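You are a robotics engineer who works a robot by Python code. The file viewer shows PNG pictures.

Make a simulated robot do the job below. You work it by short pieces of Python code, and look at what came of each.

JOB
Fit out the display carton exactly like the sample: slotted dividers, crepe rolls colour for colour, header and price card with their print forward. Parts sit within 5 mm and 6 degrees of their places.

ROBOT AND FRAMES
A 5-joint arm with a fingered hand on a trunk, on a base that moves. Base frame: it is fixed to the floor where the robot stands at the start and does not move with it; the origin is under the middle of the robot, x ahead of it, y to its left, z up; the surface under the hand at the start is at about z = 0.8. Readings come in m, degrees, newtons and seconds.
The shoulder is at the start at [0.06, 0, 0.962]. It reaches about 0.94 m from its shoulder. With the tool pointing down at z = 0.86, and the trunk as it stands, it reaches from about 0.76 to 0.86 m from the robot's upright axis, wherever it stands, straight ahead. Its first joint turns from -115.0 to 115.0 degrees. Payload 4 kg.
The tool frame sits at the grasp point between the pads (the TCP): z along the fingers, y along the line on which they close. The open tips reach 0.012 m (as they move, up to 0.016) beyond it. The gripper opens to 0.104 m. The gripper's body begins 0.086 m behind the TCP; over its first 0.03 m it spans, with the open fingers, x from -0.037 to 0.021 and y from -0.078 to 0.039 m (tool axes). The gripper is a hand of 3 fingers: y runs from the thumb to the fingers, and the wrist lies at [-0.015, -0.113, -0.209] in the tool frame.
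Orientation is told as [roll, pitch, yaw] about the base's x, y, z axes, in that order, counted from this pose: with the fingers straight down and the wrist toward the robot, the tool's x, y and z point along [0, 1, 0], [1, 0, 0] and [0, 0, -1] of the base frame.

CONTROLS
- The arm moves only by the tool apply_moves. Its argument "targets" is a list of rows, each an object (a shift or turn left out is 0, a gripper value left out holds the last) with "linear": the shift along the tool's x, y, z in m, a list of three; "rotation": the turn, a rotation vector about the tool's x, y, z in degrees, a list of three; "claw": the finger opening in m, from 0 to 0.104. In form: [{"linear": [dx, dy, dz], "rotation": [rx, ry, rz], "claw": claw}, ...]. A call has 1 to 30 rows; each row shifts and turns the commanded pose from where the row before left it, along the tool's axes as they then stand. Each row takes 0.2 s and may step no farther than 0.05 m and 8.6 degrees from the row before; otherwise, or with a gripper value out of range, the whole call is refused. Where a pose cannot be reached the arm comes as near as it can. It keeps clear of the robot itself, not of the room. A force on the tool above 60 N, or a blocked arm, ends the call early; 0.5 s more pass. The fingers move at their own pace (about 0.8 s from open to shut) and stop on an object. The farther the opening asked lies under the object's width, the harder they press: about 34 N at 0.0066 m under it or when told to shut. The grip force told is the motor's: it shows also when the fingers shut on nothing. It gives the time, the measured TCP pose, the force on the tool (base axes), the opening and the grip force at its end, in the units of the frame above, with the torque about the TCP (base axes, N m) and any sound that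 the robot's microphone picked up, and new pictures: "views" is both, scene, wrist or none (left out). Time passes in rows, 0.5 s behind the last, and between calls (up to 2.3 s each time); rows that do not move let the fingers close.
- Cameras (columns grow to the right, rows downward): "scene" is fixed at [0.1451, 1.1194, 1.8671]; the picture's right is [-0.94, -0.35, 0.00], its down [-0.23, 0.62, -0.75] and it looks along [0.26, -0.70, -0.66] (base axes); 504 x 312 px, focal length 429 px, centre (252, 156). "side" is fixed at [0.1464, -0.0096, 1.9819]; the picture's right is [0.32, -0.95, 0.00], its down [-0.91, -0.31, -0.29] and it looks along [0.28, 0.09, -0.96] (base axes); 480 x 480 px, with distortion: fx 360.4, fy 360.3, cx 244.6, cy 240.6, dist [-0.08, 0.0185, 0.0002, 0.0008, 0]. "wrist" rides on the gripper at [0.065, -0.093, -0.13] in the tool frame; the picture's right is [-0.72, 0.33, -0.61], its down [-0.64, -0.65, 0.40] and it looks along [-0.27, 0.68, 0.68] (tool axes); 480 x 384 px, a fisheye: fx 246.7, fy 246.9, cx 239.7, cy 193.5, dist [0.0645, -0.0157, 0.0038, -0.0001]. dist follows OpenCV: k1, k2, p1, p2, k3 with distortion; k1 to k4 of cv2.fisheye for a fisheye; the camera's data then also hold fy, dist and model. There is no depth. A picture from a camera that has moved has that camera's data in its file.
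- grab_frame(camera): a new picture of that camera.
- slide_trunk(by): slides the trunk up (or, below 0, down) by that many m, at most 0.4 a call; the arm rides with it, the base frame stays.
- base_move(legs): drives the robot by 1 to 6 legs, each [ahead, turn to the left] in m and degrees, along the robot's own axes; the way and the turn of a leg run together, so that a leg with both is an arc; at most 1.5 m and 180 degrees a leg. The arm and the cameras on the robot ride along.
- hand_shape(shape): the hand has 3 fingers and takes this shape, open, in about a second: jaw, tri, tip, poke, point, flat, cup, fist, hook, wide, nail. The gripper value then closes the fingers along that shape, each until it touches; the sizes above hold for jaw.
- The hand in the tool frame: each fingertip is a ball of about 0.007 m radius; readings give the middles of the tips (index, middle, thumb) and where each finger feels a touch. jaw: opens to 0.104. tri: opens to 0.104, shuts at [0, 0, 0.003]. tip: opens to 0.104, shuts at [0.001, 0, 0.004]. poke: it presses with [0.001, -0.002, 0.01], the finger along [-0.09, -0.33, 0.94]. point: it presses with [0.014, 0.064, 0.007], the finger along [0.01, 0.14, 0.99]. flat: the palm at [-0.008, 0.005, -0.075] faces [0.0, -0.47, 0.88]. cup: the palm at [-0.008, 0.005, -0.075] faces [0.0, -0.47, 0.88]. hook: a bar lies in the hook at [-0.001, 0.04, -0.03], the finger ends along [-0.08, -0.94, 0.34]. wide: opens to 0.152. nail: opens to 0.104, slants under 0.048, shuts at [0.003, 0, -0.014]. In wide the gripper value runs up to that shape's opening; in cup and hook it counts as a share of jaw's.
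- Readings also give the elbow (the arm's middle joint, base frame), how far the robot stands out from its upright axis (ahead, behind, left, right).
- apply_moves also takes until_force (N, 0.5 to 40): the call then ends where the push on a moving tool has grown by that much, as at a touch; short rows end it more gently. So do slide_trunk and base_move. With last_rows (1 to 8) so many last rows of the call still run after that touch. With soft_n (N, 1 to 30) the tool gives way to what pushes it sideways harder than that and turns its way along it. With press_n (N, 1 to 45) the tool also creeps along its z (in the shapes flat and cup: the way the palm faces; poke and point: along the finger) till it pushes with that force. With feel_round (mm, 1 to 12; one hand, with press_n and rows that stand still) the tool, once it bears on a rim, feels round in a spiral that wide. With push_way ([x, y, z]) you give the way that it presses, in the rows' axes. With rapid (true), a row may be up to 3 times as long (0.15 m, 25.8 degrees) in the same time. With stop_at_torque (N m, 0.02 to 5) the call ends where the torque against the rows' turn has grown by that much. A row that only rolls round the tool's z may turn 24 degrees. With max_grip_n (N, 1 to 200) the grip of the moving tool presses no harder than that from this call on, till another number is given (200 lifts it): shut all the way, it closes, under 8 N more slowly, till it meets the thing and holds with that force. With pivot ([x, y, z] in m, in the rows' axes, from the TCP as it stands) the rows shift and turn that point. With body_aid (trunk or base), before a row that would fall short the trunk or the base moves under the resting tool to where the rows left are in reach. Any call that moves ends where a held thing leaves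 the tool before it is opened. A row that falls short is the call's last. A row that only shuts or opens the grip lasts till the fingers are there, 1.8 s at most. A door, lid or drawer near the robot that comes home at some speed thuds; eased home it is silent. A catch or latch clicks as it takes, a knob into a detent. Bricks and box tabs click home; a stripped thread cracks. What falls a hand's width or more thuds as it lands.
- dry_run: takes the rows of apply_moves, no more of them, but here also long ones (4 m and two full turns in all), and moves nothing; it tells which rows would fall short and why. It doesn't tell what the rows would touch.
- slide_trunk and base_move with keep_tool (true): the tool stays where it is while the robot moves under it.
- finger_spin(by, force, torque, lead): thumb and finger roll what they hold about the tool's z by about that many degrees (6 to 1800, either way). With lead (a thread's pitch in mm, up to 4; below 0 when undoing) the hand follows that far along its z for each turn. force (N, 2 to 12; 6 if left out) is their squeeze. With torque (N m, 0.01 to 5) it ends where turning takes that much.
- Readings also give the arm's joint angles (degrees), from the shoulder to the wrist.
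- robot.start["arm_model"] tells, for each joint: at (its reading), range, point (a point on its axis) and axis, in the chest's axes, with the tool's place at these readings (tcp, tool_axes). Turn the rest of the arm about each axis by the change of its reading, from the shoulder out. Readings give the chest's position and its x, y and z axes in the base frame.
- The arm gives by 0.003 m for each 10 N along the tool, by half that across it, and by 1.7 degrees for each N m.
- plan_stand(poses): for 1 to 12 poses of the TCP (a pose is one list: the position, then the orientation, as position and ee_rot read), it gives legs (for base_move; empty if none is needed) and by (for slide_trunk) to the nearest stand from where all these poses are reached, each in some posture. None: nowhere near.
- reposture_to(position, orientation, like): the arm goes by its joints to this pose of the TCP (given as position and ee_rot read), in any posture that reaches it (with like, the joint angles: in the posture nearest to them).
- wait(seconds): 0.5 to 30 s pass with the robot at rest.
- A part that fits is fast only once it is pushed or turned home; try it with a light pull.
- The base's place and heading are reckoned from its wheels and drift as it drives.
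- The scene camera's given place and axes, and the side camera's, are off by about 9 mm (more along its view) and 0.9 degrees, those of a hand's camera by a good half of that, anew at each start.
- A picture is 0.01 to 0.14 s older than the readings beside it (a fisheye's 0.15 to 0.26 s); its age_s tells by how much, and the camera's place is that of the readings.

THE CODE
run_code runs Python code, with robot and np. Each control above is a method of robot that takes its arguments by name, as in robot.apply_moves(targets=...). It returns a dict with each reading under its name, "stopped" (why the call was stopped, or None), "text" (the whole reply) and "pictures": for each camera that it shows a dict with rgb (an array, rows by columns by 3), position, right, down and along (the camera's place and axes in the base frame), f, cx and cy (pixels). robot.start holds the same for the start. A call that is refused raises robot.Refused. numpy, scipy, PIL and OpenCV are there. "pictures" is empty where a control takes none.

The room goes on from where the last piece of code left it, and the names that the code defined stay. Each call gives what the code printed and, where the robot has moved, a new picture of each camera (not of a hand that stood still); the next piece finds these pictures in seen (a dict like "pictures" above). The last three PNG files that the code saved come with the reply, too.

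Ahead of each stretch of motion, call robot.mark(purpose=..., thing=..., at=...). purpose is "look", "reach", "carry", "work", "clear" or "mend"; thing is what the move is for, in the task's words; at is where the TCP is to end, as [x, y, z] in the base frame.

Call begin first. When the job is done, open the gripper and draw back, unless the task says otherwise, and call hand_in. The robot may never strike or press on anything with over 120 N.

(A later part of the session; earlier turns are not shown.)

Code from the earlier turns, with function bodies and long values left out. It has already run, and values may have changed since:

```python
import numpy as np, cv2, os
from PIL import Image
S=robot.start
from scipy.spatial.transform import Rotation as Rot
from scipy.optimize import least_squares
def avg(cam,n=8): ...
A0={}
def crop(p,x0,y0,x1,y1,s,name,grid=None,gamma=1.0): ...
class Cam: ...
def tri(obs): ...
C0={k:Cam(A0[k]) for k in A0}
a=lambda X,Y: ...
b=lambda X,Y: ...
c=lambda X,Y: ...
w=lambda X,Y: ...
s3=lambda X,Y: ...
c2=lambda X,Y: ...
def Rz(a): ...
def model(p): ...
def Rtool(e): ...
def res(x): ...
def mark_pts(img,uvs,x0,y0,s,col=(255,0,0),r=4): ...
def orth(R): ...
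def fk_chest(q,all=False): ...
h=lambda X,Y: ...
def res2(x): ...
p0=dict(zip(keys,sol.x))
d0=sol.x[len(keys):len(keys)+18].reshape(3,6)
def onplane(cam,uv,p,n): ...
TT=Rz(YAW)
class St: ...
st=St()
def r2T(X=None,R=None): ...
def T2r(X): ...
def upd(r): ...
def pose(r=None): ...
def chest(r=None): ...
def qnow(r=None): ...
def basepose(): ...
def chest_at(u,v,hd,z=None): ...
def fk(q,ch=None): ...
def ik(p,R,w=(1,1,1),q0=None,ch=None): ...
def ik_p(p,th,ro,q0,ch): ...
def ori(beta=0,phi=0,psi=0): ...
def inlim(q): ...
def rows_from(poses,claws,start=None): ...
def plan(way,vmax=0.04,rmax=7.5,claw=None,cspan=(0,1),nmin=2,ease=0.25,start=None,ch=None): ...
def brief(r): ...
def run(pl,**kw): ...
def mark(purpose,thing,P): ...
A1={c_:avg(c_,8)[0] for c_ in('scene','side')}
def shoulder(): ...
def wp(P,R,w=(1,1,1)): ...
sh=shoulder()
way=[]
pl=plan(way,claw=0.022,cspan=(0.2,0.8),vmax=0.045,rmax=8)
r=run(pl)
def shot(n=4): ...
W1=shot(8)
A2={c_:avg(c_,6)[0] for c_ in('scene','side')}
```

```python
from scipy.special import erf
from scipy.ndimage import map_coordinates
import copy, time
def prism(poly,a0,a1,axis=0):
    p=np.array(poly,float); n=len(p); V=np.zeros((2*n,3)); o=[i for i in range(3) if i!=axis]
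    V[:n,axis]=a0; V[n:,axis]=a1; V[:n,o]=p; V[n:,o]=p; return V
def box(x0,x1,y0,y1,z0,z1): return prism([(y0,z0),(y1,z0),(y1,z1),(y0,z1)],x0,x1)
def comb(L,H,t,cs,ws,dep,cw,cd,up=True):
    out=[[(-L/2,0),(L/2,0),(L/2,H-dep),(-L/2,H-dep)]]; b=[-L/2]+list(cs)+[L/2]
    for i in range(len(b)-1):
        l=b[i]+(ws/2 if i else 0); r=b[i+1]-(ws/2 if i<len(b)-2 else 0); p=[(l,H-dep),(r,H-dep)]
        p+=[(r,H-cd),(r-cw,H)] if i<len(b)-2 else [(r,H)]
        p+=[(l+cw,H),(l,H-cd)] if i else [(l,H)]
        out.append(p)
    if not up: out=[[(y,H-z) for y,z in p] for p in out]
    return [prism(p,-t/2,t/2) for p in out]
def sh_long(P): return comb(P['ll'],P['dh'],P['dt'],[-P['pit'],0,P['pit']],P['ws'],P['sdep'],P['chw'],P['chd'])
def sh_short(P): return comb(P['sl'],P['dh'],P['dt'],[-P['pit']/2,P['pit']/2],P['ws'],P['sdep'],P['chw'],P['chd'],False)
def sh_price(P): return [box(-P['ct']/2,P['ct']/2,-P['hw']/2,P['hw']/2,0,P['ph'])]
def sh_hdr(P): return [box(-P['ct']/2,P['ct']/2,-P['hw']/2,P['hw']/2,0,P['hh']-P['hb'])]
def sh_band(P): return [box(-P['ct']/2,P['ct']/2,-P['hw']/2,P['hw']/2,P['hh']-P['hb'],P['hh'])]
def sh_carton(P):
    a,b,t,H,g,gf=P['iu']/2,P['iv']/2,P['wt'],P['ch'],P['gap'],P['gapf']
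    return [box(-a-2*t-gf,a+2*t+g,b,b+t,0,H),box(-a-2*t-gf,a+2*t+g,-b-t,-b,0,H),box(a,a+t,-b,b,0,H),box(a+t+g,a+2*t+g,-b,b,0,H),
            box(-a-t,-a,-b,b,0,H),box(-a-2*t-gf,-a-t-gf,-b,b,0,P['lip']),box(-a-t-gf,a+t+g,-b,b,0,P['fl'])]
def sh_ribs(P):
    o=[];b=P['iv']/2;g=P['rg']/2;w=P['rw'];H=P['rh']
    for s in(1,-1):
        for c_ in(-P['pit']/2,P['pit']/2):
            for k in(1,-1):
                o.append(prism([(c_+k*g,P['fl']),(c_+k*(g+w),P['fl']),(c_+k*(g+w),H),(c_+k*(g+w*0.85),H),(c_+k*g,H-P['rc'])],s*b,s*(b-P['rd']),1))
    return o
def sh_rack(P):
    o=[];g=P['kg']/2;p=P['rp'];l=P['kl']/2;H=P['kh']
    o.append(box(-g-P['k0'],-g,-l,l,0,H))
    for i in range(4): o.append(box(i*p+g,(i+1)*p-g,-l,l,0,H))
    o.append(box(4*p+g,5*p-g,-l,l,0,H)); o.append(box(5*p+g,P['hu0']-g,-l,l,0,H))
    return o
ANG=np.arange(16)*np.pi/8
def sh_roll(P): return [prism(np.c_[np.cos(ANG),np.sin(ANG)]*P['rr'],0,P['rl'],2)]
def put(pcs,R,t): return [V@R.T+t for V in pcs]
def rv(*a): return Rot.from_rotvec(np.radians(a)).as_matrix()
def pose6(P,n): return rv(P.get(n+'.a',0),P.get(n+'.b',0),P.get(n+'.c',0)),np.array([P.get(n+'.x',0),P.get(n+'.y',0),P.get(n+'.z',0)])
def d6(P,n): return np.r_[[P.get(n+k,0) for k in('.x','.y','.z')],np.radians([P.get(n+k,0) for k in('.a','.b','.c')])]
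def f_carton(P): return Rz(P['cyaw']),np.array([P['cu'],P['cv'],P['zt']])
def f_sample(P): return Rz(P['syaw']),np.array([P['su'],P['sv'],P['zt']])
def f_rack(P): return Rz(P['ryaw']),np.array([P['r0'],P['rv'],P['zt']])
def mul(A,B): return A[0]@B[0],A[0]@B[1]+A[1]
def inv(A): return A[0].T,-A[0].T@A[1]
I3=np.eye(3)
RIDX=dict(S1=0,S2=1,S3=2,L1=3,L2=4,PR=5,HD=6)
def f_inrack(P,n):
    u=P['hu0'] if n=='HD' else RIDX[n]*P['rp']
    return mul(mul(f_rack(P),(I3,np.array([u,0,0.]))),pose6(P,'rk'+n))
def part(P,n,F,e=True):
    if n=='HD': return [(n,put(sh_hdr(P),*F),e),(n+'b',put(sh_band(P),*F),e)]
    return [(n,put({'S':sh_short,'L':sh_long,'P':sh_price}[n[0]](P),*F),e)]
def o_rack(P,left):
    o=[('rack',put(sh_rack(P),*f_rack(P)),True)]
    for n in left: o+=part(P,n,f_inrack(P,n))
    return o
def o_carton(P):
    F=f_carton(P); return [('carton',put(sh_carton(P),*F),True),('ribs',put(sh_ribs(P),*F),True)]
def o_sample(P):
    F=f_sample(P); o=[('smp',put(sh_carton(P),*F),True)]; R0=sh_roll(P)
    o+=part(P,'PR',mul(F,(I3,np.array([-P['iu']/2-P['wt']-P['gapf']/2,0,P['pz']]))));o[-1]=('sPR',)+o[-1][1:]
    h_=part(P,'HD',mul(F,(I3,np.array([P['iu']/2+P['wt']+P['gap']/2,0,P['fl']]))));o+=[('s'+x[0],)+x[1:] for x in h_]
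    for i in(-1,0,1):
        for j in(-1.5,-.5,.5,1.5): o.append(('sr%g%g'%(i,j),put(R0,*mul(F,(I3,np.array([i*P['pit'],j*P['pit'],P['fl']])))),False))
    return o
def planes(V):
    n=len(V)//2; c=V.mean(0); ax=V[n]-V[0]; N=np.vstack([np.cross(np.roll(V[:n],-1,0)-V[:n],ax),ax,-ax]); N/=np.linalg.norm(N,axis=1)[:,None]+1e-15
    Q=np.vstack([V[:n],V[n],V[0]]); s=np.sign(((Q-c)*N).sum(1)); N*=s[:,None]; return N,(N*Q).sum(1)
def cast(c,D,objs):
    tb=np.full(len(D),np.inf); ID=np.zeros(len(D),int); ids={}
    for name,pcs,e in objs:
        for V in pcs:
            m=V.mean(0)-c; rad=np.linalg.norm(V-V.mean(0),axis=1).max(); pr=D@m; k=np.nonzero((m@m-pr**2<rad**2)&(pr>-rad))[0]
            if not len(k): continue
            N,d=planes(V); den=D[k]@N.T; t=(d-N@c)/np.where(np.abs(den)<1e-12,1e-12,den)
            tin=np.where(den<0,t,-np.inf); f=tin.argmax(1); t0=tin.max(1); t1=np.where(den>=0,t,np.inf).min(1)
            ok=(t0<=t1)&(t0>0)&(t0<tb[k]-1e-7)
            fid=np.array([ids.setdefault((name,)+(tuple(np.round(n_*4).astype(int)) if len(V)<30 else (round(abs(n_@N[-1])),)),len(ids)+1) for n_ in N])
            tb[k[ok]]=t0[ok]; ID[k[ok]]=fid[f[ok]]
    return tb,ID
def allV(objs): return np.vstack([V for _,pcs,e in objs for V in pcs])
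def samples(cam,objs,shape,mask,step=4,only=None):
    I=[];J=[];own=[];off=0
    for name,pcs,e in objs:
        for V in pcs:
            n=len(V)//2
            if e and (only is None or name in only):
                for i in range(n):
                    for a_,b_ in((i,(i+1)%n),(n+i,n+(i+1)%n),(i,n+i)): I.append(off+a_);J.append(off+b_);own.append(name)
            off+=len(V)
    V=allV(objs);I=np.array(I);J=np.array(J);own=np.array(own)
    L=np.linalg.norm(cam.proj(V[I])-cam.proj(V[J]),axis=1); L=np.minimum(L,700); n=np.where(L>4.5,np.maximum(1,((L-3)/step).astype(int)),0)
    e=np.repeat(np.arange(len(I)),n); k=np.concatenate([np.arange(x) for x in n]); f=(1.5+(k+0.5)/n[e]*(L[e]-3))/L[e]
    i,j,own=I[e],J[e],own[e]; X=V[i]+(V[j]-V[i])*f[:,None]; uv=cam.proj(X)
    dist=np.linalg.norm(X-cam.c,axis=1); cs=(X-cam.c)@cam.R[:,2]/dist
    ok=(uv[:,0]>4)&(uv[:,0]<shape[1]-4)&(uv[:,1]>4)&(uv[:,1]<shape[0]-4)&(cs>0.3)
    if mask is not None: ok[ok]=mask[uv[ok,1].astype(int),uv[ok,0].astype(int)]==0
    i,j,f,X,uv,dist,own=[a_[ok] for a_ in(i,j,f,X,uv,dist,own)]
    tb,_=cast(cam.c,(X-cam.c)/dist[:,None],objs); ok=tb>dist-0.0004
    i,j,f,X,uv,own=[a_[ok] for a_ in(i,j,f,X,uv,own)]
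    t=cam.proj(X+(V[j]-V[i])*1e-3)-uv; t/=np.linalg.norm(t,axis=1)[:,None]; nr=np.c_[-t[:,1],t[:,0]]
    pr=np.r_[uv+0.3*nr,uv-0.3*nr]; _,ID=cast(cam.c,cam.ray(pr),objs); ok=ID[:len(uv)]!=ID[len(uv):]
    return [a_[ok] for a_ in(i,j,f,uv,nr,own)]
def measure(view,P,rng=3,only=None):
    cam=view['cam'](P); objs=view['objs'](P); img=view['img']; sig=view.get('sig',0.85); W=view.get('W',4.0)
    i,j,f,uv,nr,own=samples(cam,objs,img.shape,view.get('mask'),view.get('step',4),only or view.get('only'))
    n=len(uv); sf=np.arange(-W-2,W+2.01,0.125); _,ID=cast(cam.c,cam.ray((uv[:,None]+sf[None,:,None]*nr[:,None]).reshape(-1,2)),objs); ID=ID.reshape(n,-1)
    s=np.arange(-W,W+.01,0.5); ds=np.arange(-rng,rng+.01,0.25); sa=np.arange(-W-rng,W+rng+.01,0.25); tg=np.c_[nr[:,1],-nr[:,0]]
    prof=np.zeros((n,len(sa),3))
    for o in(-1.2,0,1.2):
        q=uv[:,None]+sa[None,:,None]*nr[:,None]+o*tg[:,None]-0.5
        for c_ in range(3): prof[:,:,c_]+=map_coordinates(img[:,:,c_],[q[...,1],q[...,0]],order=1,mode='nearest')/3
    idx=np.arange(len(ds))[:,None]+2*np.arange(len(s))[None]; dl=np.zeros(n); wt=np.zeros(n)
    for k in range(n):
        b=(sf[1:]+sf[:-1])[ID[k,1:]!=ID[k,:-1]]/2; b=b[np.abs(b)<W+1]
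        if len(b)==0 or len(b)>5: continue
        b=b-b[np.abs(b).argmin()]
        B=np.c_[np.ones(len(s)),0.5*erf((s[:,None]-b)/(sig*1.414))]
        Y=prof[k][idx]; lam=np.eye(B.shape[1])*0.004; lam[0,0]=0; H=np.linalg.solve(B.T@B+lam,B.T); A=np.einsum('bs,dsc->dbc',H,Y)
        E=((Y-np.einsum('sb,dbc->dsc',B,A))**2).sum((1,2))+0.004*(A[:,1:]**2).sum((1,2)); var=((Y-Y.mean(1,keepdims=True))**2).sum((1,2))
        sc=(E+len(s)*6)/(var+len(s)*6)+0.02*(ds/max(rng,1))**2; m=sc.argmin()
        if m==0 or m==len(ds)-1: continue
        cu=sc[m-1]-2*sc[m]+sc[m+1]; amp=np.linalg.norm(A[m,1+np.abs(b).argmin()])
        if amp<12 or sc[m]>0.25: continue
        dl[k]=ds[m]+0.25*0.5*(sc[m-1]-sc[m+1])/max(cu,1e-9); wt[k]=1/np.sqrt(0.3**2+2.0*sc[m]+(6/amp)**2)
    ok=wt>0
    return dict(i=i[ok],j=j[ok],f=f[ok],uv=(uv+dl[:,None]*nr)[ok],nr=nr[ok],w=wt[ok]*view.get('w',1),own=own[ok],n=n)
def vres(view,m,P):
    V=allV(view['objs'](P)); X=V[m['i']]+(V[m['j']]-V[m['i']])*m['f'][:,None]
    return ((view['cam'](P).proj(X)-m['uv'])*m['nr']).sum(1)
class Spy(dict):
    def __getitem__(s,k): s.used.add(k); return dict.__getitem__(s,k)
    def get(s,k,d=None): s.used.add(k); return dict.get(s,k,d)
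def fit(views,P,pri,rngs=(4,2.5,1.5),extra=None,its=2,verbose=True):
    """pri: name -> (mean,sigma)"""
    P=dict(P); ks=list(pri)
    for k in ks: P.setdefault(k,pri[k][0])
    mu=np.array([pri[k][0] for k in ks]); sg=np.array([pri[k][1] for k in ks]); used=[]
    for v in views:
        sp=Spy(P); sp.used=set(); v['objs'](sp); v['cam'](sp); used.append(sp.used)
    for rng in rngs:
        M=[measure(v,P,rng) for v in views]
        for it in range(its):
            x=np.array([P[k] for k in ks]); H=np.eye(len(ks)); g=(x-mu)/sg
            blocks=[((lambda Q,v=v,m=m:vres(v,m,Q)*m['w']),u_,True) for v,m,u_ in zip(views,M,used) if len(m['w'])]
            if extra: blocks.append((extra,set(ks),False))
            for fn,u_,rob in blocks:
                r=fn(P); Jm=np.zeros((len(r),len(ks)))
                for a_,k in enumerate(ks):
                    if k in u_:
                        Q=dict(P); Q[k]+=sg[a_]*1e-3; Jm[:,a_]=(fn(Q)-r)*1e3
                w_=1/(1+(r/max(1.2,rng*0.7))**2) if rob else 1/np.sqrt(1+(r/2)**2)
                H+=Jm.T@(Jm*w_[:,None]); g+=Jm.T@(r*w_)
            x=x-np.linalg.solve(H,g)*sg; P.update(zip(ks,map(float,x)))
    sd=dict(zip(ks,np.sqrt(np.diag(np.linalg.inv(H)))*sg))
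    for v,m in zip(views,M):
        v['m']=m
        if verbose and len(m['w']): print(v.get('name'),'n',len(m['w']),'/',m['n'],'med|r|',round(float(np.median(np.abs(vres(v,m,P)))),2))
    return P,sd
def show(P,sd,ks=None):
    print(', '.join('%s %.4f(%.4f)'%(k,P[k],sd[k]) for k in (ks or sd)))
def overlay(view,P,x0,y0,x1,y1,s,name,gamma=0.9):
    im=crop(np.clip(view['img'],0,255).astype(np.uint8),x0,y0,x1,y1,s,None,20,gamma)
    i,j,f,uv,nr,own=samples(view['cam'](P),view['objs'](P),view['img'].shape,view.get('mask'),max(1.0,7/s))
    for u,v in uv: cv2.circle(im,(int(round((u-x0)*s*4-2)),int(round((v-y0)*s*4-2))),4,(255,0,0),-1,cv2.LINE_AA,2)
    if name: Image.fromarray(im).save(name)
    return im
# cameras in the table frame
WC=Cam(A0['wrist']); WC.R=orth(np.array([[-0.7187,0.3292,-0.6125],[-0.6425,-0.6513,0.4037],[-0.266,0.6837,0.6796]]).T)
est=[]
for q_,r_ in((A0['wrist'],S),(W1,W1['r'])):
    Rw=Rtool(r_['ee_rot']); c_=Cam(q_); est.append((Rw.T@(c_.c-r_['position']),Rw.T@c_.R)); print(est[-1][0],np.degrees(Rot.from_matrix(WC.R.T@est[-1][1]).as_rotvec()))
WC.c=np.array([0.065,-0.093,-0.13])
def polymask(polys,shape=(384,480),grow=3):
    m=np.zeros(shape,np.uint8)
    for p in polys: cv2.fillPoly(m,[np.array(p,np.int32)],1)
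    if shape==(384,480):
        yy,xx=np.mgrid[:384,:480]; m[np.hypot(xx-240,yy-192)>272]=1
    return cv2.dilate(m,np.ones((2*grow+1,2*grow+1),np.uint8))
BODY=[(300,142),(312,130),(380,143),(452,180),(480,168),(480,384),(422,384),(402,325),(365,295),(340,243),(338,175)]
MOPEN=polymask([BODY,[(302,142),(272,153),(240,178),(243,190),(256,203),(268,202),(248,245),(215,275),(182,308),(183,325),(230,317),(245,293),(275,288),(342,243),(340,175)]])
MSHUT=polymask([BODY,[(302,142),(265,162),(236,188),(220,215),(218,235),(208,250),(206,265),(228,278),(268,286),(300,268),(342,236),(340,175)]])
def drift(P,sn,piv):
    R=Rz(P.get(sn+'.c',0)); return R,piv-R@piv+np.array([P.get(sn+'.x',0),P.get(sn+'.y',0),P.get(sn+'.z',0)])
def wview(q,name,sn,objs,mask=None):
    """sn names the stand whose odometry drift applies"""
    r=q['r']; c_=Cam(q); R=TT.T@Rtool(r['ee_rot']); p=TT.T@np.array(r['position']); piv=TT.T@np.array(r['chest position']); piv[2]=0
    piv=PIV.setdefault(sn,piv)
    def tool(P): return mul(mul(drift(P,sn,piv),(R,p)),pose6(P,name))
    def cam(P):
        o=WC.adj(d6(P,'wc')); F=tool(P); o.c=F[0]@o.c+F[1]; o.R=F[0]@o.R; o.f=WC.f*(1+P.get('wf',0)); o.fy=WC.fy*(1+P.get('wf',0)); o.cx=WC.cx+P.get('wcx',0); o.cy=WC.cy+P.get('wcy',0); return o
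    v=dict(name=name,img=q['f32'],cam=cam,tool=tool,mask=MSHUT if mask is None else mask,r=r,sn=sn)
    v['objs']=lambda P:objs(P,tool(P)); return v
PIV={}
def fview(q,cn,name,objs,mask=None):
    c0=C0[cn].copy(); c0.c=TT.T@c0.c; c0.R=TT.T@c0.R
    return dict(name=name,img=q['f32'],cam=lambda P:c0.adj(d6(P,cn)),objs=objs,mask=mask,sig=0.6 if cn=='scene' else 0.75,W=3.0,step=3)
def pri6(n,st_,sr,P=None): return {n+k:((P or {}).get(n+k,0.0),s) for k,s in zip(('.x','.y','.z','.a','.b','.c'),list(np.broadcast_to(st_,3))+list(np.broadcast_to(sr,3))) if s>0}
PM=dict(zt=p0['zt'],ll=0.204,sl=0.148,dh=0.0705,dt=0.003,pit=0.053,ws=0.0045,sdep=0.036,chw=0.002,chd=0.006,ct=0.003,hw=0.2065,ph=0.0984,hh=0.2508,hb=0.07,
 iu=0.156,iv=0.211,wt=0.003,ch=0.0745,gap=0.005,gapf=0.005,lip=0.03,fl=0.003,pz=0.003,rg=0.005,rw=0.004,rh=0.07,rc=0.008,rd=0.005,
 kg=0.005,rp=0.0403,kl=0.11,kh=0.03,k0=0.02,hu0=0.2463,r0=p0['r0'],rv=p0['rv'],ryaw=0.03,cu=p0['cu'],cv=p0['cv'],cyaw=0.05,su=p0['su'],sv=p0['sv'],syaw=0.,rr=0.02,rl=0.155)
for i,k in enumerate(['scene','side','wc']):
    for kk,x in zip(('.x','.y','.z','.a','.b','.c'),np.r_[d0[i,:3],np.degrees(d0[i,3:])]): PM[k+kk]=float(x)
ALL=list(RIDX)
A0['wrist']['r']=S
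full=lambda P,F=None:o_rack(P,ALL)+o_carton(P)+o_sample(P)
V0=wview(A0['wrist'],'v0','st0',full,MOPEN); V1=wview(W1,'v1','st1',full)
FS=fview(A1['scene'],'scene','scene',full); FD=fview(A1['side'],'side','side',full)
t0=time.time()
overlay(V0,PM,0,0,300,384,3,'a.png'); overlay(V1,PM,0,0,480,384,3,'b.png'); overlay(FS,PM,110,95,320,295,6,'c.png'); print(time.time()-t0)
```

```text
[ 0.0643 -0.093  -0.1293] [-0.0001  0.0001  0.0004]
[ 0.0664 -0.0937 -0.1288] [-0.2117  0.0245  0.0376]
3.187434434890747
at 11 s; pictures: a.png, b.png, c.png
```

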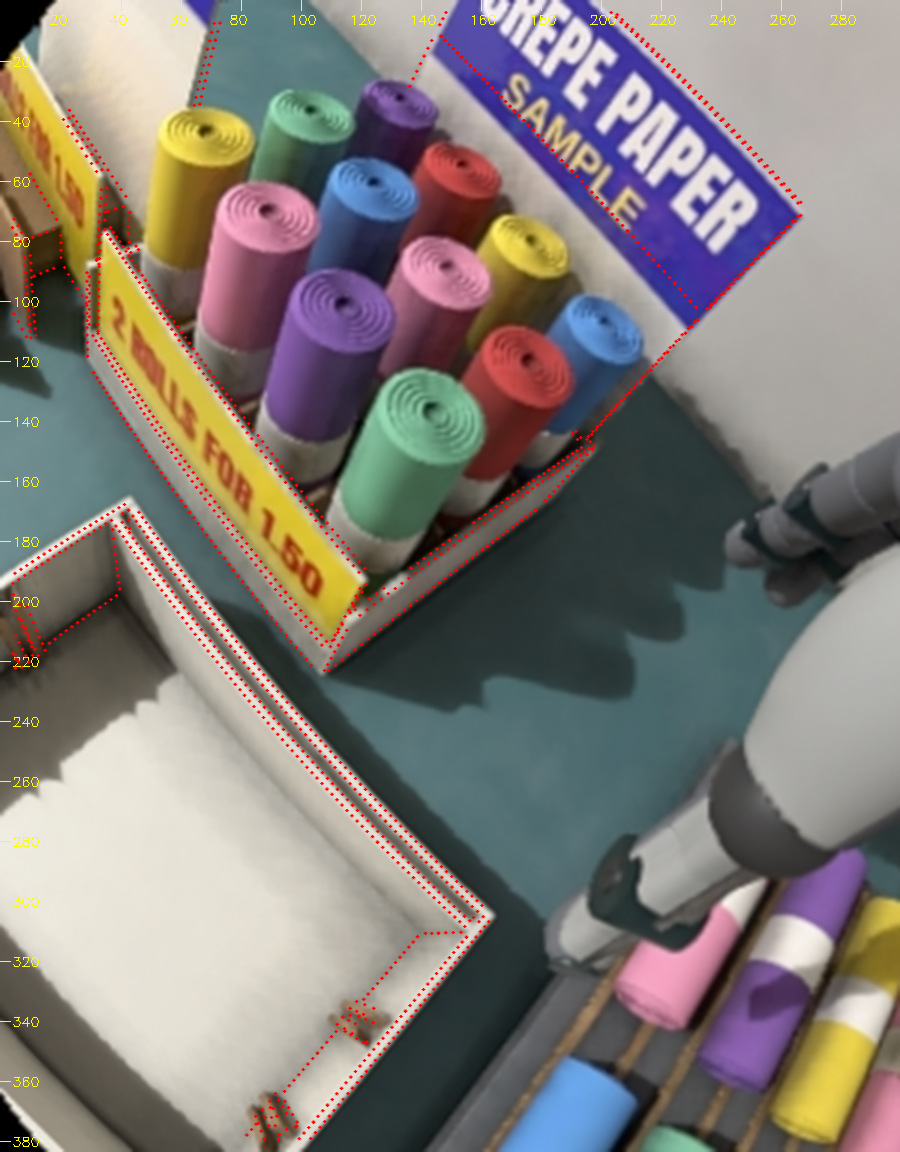

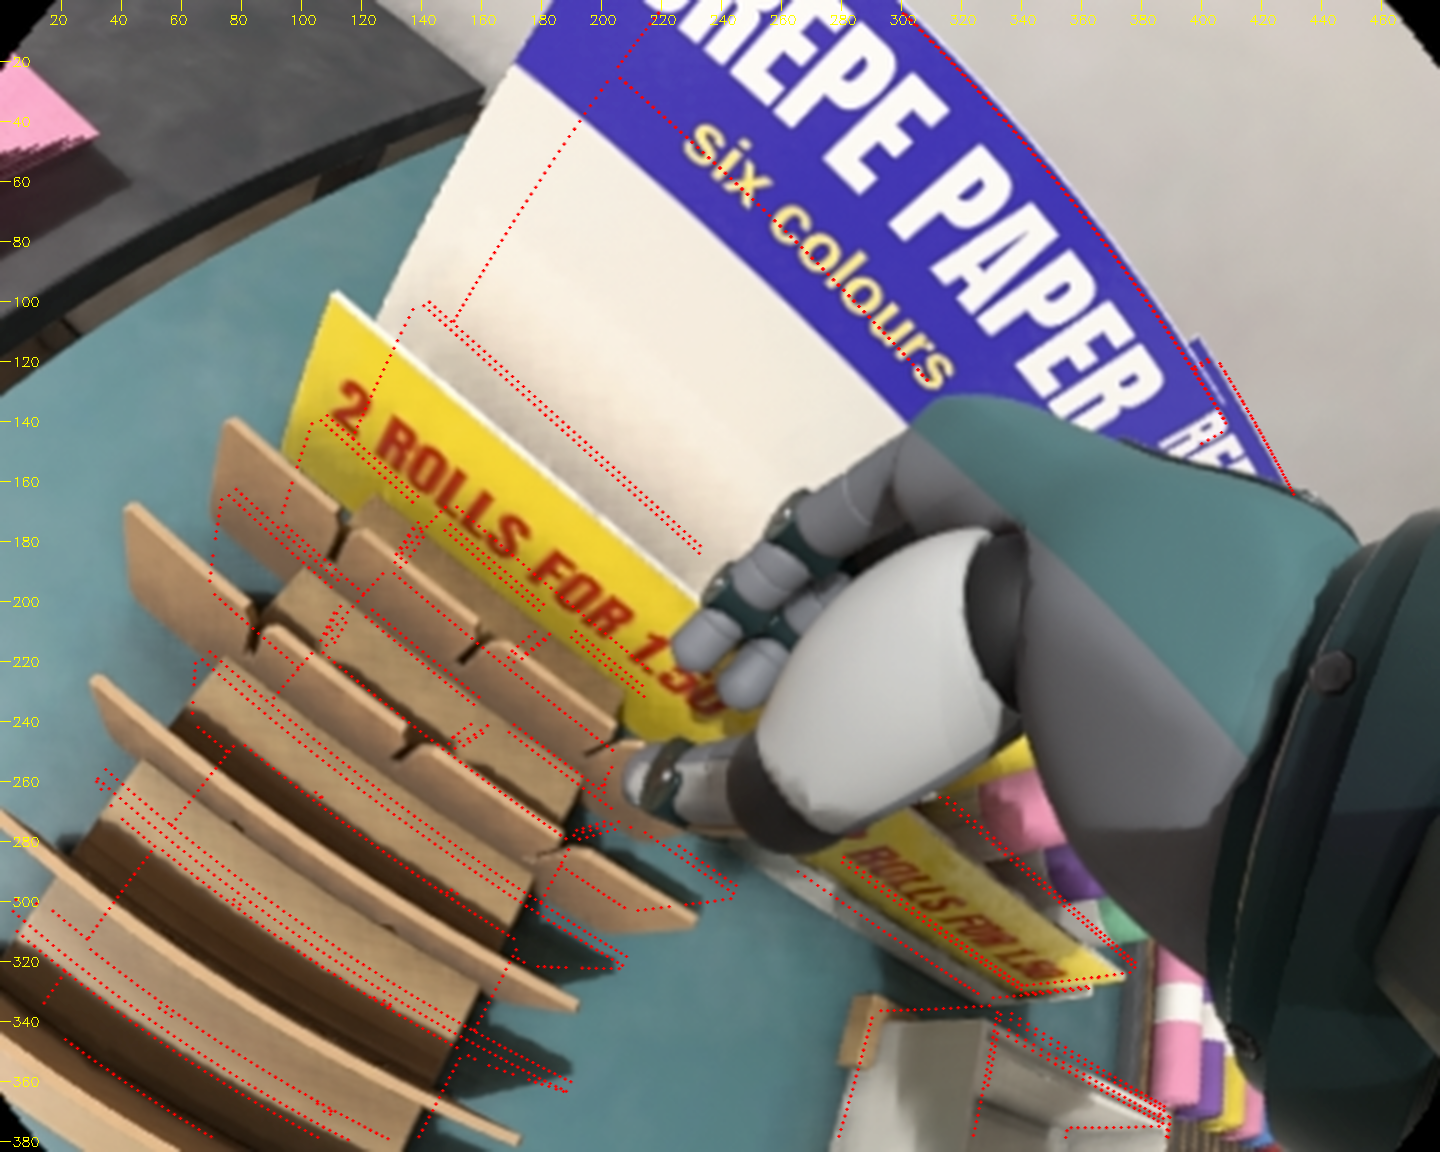

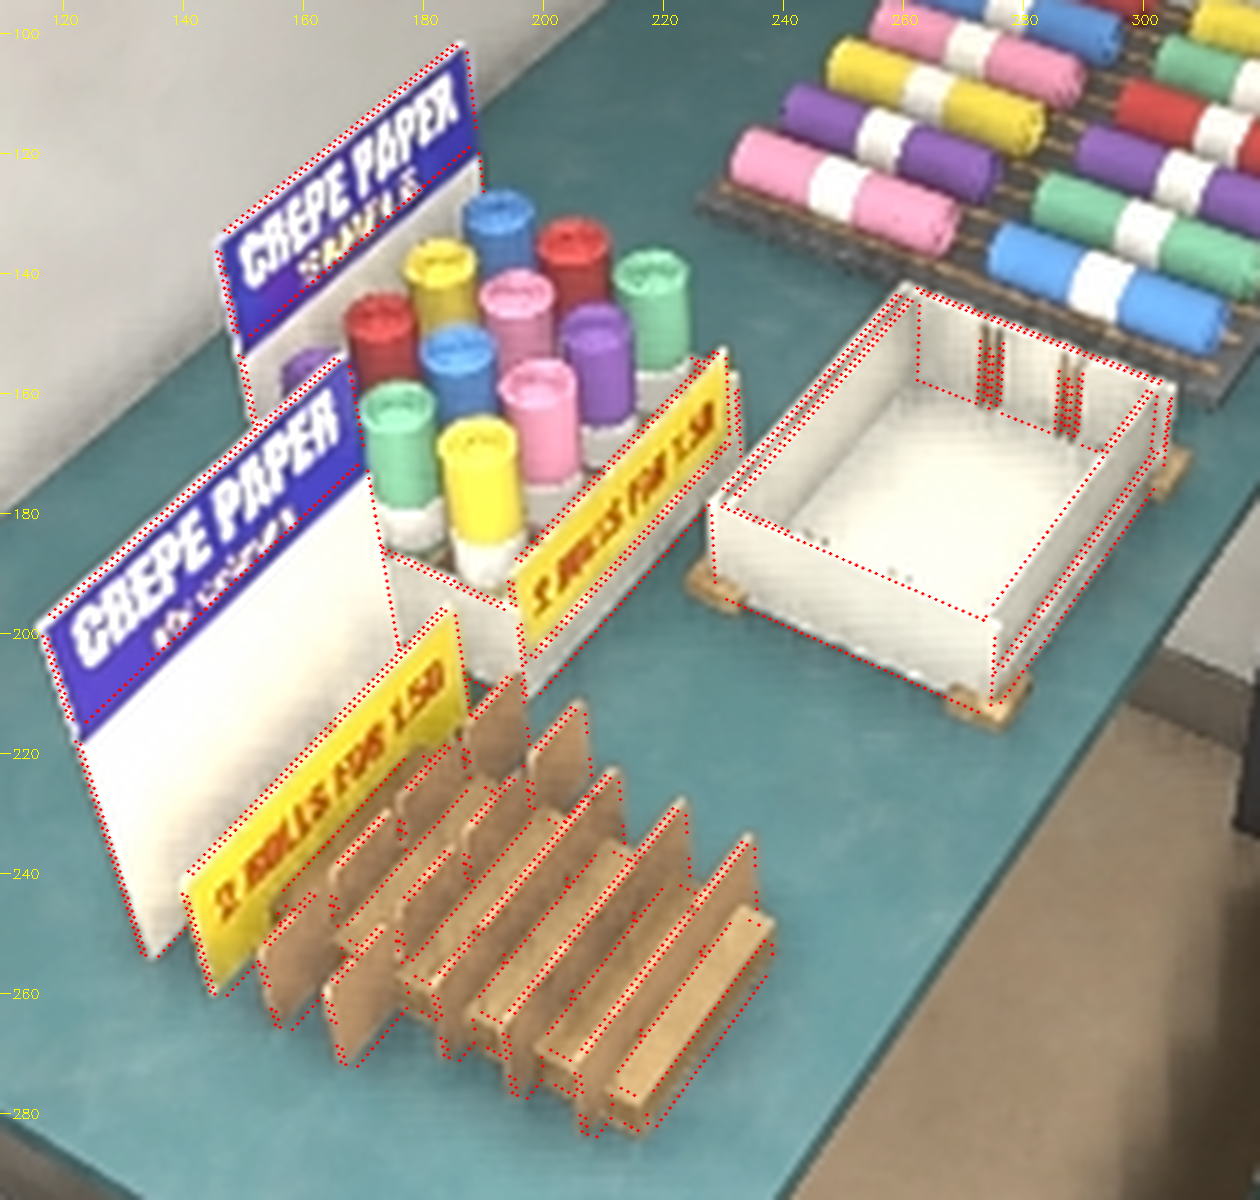

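```python
def init_pts(view,P,pts_,pri):
    """pts_: list of (func(P)->X, uv)"""
    ks=list(pri); mu=np.array([pri[k][0] for k in ks]); sg=np.array([pri[k][1] for k in ks])
    def f(x):
        Q=dict(P); Q.update(zip(ks,mu+x*sg)); c_=view['cam'](Q)
        return np.r_[np.concatenate([(c_.proj(g(Q))[0]-uv) for g,uv in pts_]),x]
    s=least_squares(f,np.zeros(len(ks)),loss='soft_l1'); Q=dict(P); Q.update(zip(ks,map(float,mu+s.x*sg)))
    print('init',{k:round(Q[k],4) for k in ks},np.round(s.fun[:-len(ks)],1)); return Q
def app(F,x): return F[0]@np.array(x,float)+F[1]
def rkc(n,s):
    return lambda P:app(f_inrack(P,n),[0,s*P[{'S':'sl','L':'ll','P':'hw','H':'hw'}[n[0]]]/2,P[{'S':'dh','L':'dh','P':'ph','H':'hh'}[n[0]]]])
PM['hb']=0.08
PM=init_pts(V1,PM,[(rkc('L1',1),(43.3,167.5)),(rkc('L1',-1),(232,307)),(rkc('L2',1),(76.3,139.3)),(rkc('S3',1),(31.3,225.3)),(rkc('S3',-1),(192.7,335.5)),(rkc('S2',-1),(173.5,380)),(rkc('PR',1),(111.3,97.5)),
   (lambda P:app(f_carton(P),[0.089,0.1085,P['ch']]),(329,340))],{'st1.x':(0,.02),'st1.y':(0,.02),'st1.c':(0,2),'st1.z':(0,.003),'v1.a':(0,.2),'v1.b':(0,.2)})
shape_pri=dict(zt=(0.79,0.01),ll=(0.204,0.005),sl=(0.148,0.005),dh=(0.07,0.005),pit=(0.053,0.002),hw=(0.2065,0.005),ph=(0.098,0.005),hh=(0.25,0.005),hb=(0.08,0.01),
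 iu=(0.156,0.005),iv=(0.211,0.005),ch=(0.074,0.005),gap=(0.005,0.002),gapf=(0.005,0.002),lip=(0.033,0.01),pz=(0.003,0.004),rg=(0.005,0.001),rw=(0.004,0.001),rh=(0.068,0.005),rd=(0.005,0.002),
 dt=(0.003,0.0005),ct=(0.003,0.0005),wt=(0.003,0.0005),ws=(0.0045,0.001),sdep=(0.036,0.003),chw=(0.002,0.001),chd=(0.006,0.002),
 rp=(0.04,0.001),kl=(0.11,0.01),kh=(0.03,0.005),k0=(0.02,0.01),hu0=(0.246,0.004),r0=(0.386,0.02),rv=(0.556,0.02),ryaw=(0,1),cu=(0.436,0.02),cv=(0.1955,0.02),cyaw=(0,1),su=(0.657,0.02),sv=(0.319,0.02),syaw=(0,1))
cam_pri={**pri6('scene',[.005,.005,.008],.55),**pri6('side',[.005,.005,.008],.55),**pri6('wc',[.003,.003,.004],.3),'wf':(0,0.003),'wcx':(0,0.6),'wcy':(0,0.6)}
rk_pri={}
for n in ALL: rk_pri.update(pri6('rk'+n,[.0007,.002,0],[0,0.7,0.4]))
def stand_pri(sn): return {sn+'.x':(0,.03),sn+'.y':(0,.03),sn+'.c':(0,3)}
def tips(v,P): return np.array(v['r']['fingertips'])@v['tool'](P)[0].T+v['tool'](P)[1]
b8=lambda X,Y:(130+X/8,150+Y/8)
TIPOBS=[(FS,V0,0,h(157,822),0.7),(FS,V0,1,h(186,776),1.0),(FS,V0,2,h(556,892),0.7),(V0,V0,0,(250.0,181.0),1.5),(V0,V0,1,(263.5,194.0),1.5),(V0,V0,2,(194,313),2.5),
 (V1,V1,0,(232.2,214.6),1.0),(V1,V1,1,(247.3,227.5),1.0),(V1,V1,2,(218.5,259),2.0),(FS,V1,0,b8(412,456),0.7),(FS,V1,1,b8(440,426),0.7),(FS,V1,2,b8(508,490),1.0)]
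def extra(P):
    r=[]
    for vc,vt,k,uv,s in TIPOBS: r+=list((vc['cam'](P).proj(tips(vt,P)[k])[0]-uv)/s)
    return np.array(r)
FS['w']=0.6; FD['w']=0.6
pri={**shape_pri,**cam_pri,**rk_pri,**stand_pri('st1'),**pri6('v0',.0007,.12),**pri6('v1',.0007,.12)}
t0=time.time()
PM,sd=fit([V0,V1,FS,FD],PM,pri,rngs=(4,3,2,1.5),extra=extra); show(PM,sd); print(time.time()-t0,np.round(extra(PM),1))
overlay(V0,PM,0,130,200,384,5,'a.png'); overlay(V1,PM,0,80,400,384,3.5,'b.png'); overlay(FD,PM,110,90,300,290,6,'c.png');
```

```text
init {'st1.x': 0.0179, 'st1.y': 0.0041, 'st1.c': -2.0322, 'st1.z': -0.0042, 'v1.a': -0.0711, 'v1.b': 0.0787} [-0.4  0.1  1.2  0.1 -0.1 -0.2  1.9  2.  -0.4 -0.7 -0.7 -0.1  0.1 -1.3 -0.7  0.4]
v0 n 792 / 847 med|r| 0.14
v1 n 1137 / 1290 med|r| 0.09
scene n 881 / 1014 med|r| 0.16
side n 807 / 968 med|r| 0.26
zt 0.7974(0.0018), ll 0.2049(0.0008), sl 0.1523(0.0009), dh 0.0654(0.0005), pit 0.0532(0.0002), hw 0.2059(0.0008), ph 0.0915(0.0006), hh 0.2422(0.0009), hb 0.0791(0.0003), iu 0.1564(0.0006), iv 0.2127(0.0008), ch 0.0698(0.0004), gap 0.0096(0.0001), gapf 0.0074(0.0003), lip 0.0262(0.0003), pz -0.0010(0.0005), rg 0.0063(0.0003), rw 0.0040(0.0002), rh 0.0714(0.0018), rd 0.0047(0.0004), dt 0.0032(0.0000), ct 0.0033(0.0001), wt 0.0023(0.0001), ws 0.0045(0.0001), sdep 0.0416(0.0005), chw 0.0016(0.0007), chd 0.0055(0.0017), rp 0.0404(0.0002), kl 0.1124(0.0006), kh 0.0264(0.0004), k0 0.0186(0.0004), hu0 0.2441(0.0010), r0 0.3849(0.0018), rv 0.5556(0.0017), ryaw 0.1417(0.1792), cu 0.4364(0.0013), cv 0.1945(0.0010), cyaw 0.2777(0.1714), su 0.6574(0.0016), sv 0.3176(0.0011), syaw 0.0306(0.1727), scene.x -0.0073(0.0036), scene.y 0.0035(0.0027), scene.z 0.0018(0.0050), scene.a -0.0706(0.1034), scene.b 0.0450(0.1331), scene.c -0.5037(0.1392), side.x -0.0062(0.0030), side.y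 -0.0009(0.0029), side.z 0.0037(0.0038), side.a -0.1870(0.1353), side.b 0.4203(0.1342), side.c -0.3253(0.1638), wc.x 0.0029(0.0005), wc.y 0.0048(0.0007), wc.z -0.0030(0.0017), wc.a 0.2182(0.1468), wc.b -0.3742(0.1328), wc.c -0.2198(0.1397), wf -0.0040(0.0013), wcx -0.7712(0.3957), wcy -0.2765(0.4316), rkS1.x 0.0011(0.0004), rkS1.y 0.0008(0.0010), rkS1.b 0.4061(0.3954), rkS1.c -0.0209(0.2670), rkS2.x 0.0005(0.0001), rkS2.y 0.0013(0.0008), rkS2.b 0.5542(0.1369), rkS2.c -0.1425(0.0650), rkS3.x 0.0008(0.0002), rkS3.y 0.0008(0.0003), rkS3.b -0.1578(0.1816), rkS3.c -0.0539(0.0649), rkL1.x 0.0011(0.0002), rkL1.y 0.0008(0.0002), rkL1.b -0.8935(0.1639), rkL1.c -0.0222(0.0619), rkL2.x 0.0012(0.0002), rkL2.y 0.0009(0.0002), rkL2.b -1.4418(0.2159), rkL2.c 0.0013(0.0717), rkPR.x 0.0004(0.0004), rkPR.y -0.0001(0.0003), rkPR.b -1.0173(0.2698), rkPR.c 0.0876(0.0837), rkHD.x -0.0005(0.0004), rkHD.y 0.0012(0.0002), rkHD.b 0.9662(0.1415), rkHD.c 0.1727(0.1061), st1.x 0.0185(0.0015), st1.y 0.0055(0.0025), st1.c -2.0190(0.1755), v0.x -0.0002(0.0007), v0.y -0.0001(0.0007), v0.z -0.0004(0.0005), v0.a -0.2625(0.0884), v0.b 0.0661(0.0876), v0.c -0.0900(0.1133), v1.x 0.0000(0.0007), v1.y 0.0000(0.0007), v1.z 0.0004(0.0005), v1.a 0.2667(0.0887), v1.b -0.0231(0.0870), v1.c 0.0037(0.1198)
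28.094842672348022 [ 1.6 -0.2  0.5  1.3  1.7  0.5 -0.2 -0.  -0.9 -0.1  0.7 -0.8  0.6 -0.9  1.1  1.   0.4 -0.3 -0.5  1.3  0.3  1.5 -0.9  0.7]
at 11 s; pictures: a.png, b.png, c.png
```

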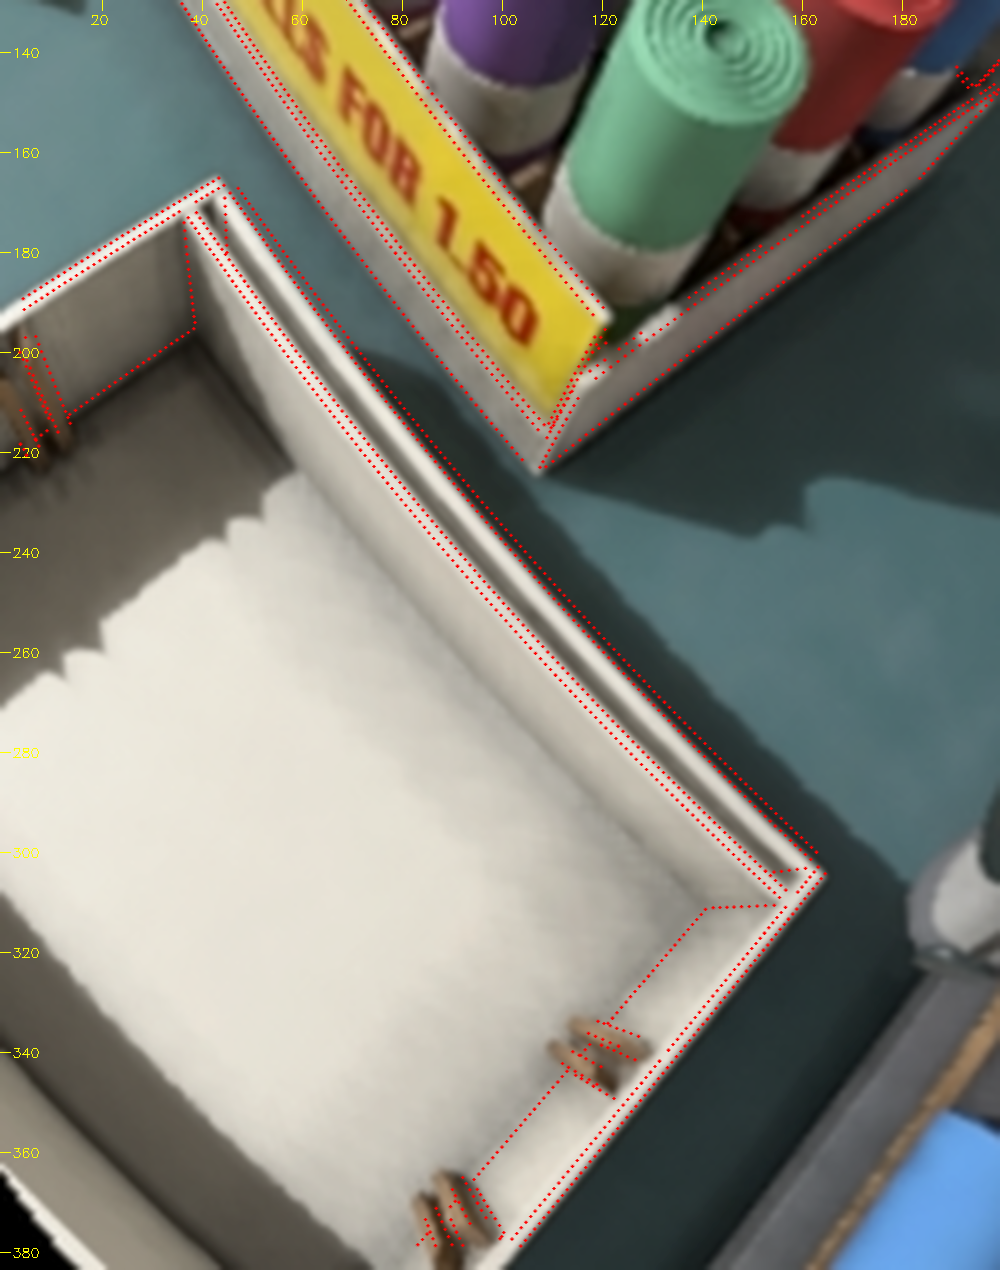

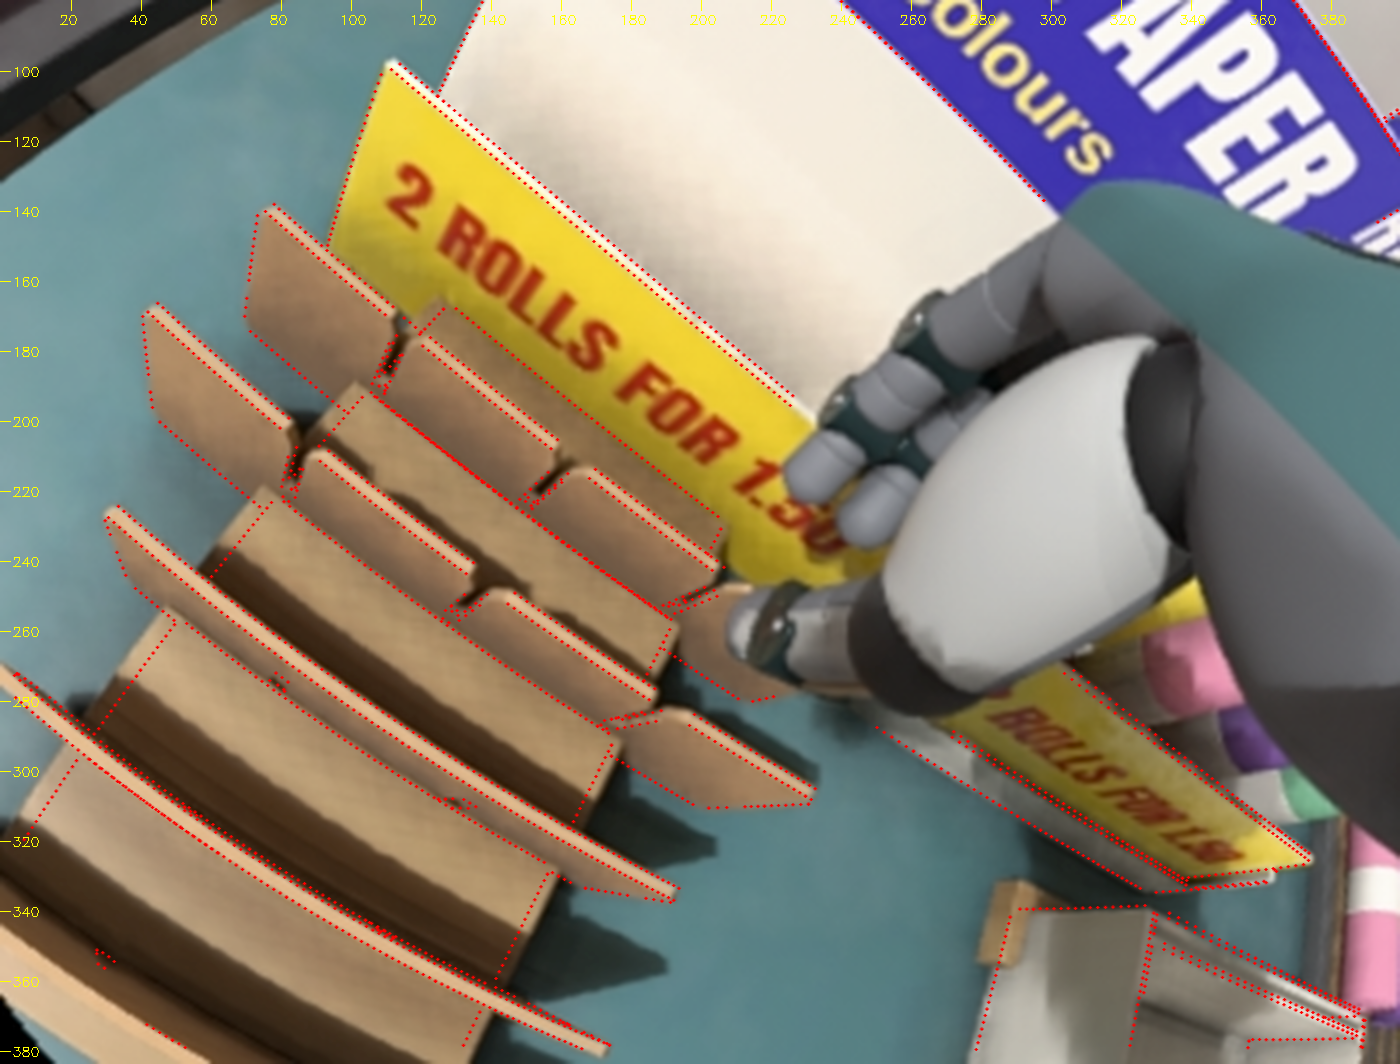

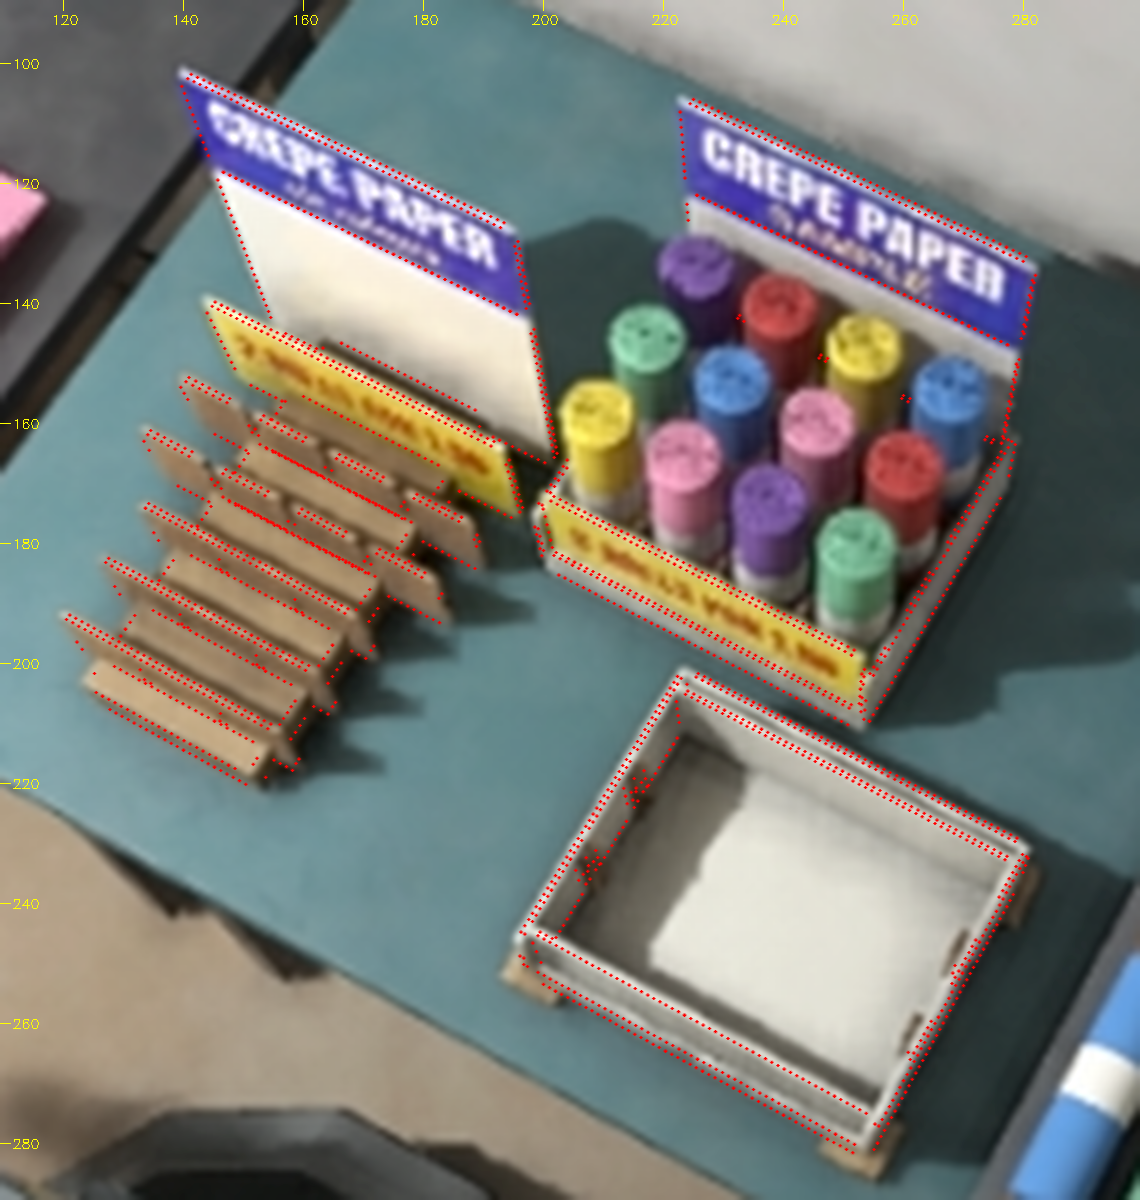

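```python
PM.update(gap=0.005,wt=0.003,gapf=0.005,iu=0.157,iv=0.2105,cu=0.4375,kl=0.12,kh=0.03,sdep=0.035,fl=0.002,ch=0.069,rg=0.005,zt=0.7965,su=0.6565)
shape_pri.update(fl=(0.003,0.001),kl=(0.12,0.005),wt=(0.003,0.0002),gap=(0.005,0.0007),gapf=(0.005,0.0007),sdep=(0.035,0.002),dh=(0.065,0.003),zt=(0.797,0.01),ph=(0.09,0.003),hh=(0.24,0.003))
rk_pri={}
for n in ALL: rk_pri.update(pri6('rk'+n,[.0005,.001,0],[0,0.5,0.3]))
pri={**shape_pri,**cam_pri,**rk_pri,**stand_pri('st1'),**pri6('v0',.0007,.12),**pri6('v1',.0007,.12)}
PM,sd=fit([V0,V1,FS,FD],PM,pri,rngs=(2,2,1.5,1.5),extra=extra); show(PM,sd); print(np.round(extra(PM),1))
overlay(V0,PM,0,130,200,384,5,'a.png'); overlay(V1,PM,0,80,400,384,3.5,'b.png'); overlay(FS,PM,190,130,320,225,10,'c.png');
```

```text
v0 n 799 / 889 med|r| 0.16
v1 n 1235 / 1307 med|r| 0.1
scene n 867 / 981 med|r| 0.22
side n 799 / 958 med|r| 0.2
zt 0.7967(0.0018), ll 0.2060(0.0008), sl 0.1532(0.0009), dh 0.0645(0.0005), pit 0.0536(0.0002), hw 0.2056(0.0008), ph 0.0912(0.0005), hh 0.2419(0.0009), hb 0.0782(0.0003), iu 0.1574(0.0006), iv 0.2118(0.0008), ch 0.0675(0.0003), gap 0.0051(0.0001), gapf 0.0073(0.0002), lip 0.0255(0.0003), pz -0.0013(0.0004), rg 0.0052(0.0003), rw 0.0046(0.0002), rh 0.0573(0.0015), rd 0.0022(0.0005), dt 0.0032(0.0000), ct 0.0031(0.0001), wt 0.0033(0.0000), ws 0.0045(0.0002), sdep 0.0339(0.0004), chw 0.0015(0.0007), chd 0.0053(0.0017), rp 0.0405(0.0002), kl 0.1203(0.0005), kh 0.0263(0.0003), k0 0.0187(0.0004), hu0 0.2432(0.0009), r0 0.3842(0.0018), rv 0.5554(0.0017), ryaw 0.1579(0.1756), cu 0.4359(0.0013), cv 0.1943(0.0010), cyaw 0.1058(0.1709), su 0.6589(0.0016), sv 0.3168(0.0011), syaw -0.0506(0.1726), fl -0.0017(0.0002), scene.x -0.0026(0.0036), scene.y -0.0003(0.0027), scene.z 0.0014(0.0049), scene.a -0.2830(0.1033), scene.b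 -0.0788(0.1331), scene.c -0.2968(0.1396), side.x -0.0080(0.0029), side.y 0.0039(0.0028), side.z 0.0036(0.0037), side.a -0.0559(0.1314), side.b 0.5085(0.1298), side.c -0.1879(0.1634), wc.x 0.0041(0.0005), wc.y 0.0035(0.0007), wc.z -0.0015(0.0017), wc.a -0.2214(0.1462), wc.b -0.4125(0.1305), wc.c -0.2551(0.1401), wf -0.0020(0.0013), wcx 0.6069(0.4046), wcy -0.1367(0.4172), rkS1.x 0.0004(0.0003), rkS1.y 0.0001(0.0008), rkS1.b 0.7307(0.3070), rkS1.c 0.0264(0.2329), rkS2.x 0.0010(0.0001), rkS2.y 0.0003(0.0007), rkS2.b 0.2304(0.1289), rkS2.c -0.1608(0.0528), rkS3.x 0.0007(0.0002), rkS3.y -0.0000(0.0003), rkS3.b 0.3361(0.1719), rkS3.c -0.0888(0.0529), rkL1.x 0.0009(0.0001), rkL1.y -0.0001(0.0001), rkL1.b -0.1547(0.1568), rkL1.c -0.0542(0.0494), rkL2.x 0.0011(0.0002), rkL2.y 0.0000(0.0001), rkL2.b -0.7017(0.2034), rkL2.c -0.0371(0.0611), rkPR.x 0.0001(0.0003), rkPR.y -0.0006(0.0002), rkPR.b -0.6094(0.2377), rkPR.c 0.0136(0.0745), rkHD.x -0.0007(0.0004), rkHD.y -0.0000(0.0002), rkHD.b 1.1470(0.1444), rkHD.c 0.2055(0.0913), st1.x 0.0174(0.0015), st1.y 0.0038(0.0024), st1.c -1.9002(0.1748), v0.x -0.0001(0.0007), v0.y 0.0001(0.0007), v0.z 0.0004(0.0005), v0.a -0.1176(0.0869), v0.b 0.0064(0.0884), v0.c -0.0487(0.1132), v1.x 0.0000(0.0007), v1.y 0.0000(0.0007), v1.z -0.0005(0.0005), v1.a 0.1912(0.0866), v1.b 0.0164(0.0877), v1.c 0.0033(0.1198)
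[ 0.7 -0.5 -0.2  1.2  0.7  0.  -0.1 -0.2 -0.7 -0.3  0.2 -0.2  0.4 -0.7  1.   1.3  0.1  0.1 -0.5  0.9  0.3  1.2 -0.8  0.5]
at 11 s; pictures: a.png, b.png, c.png
```

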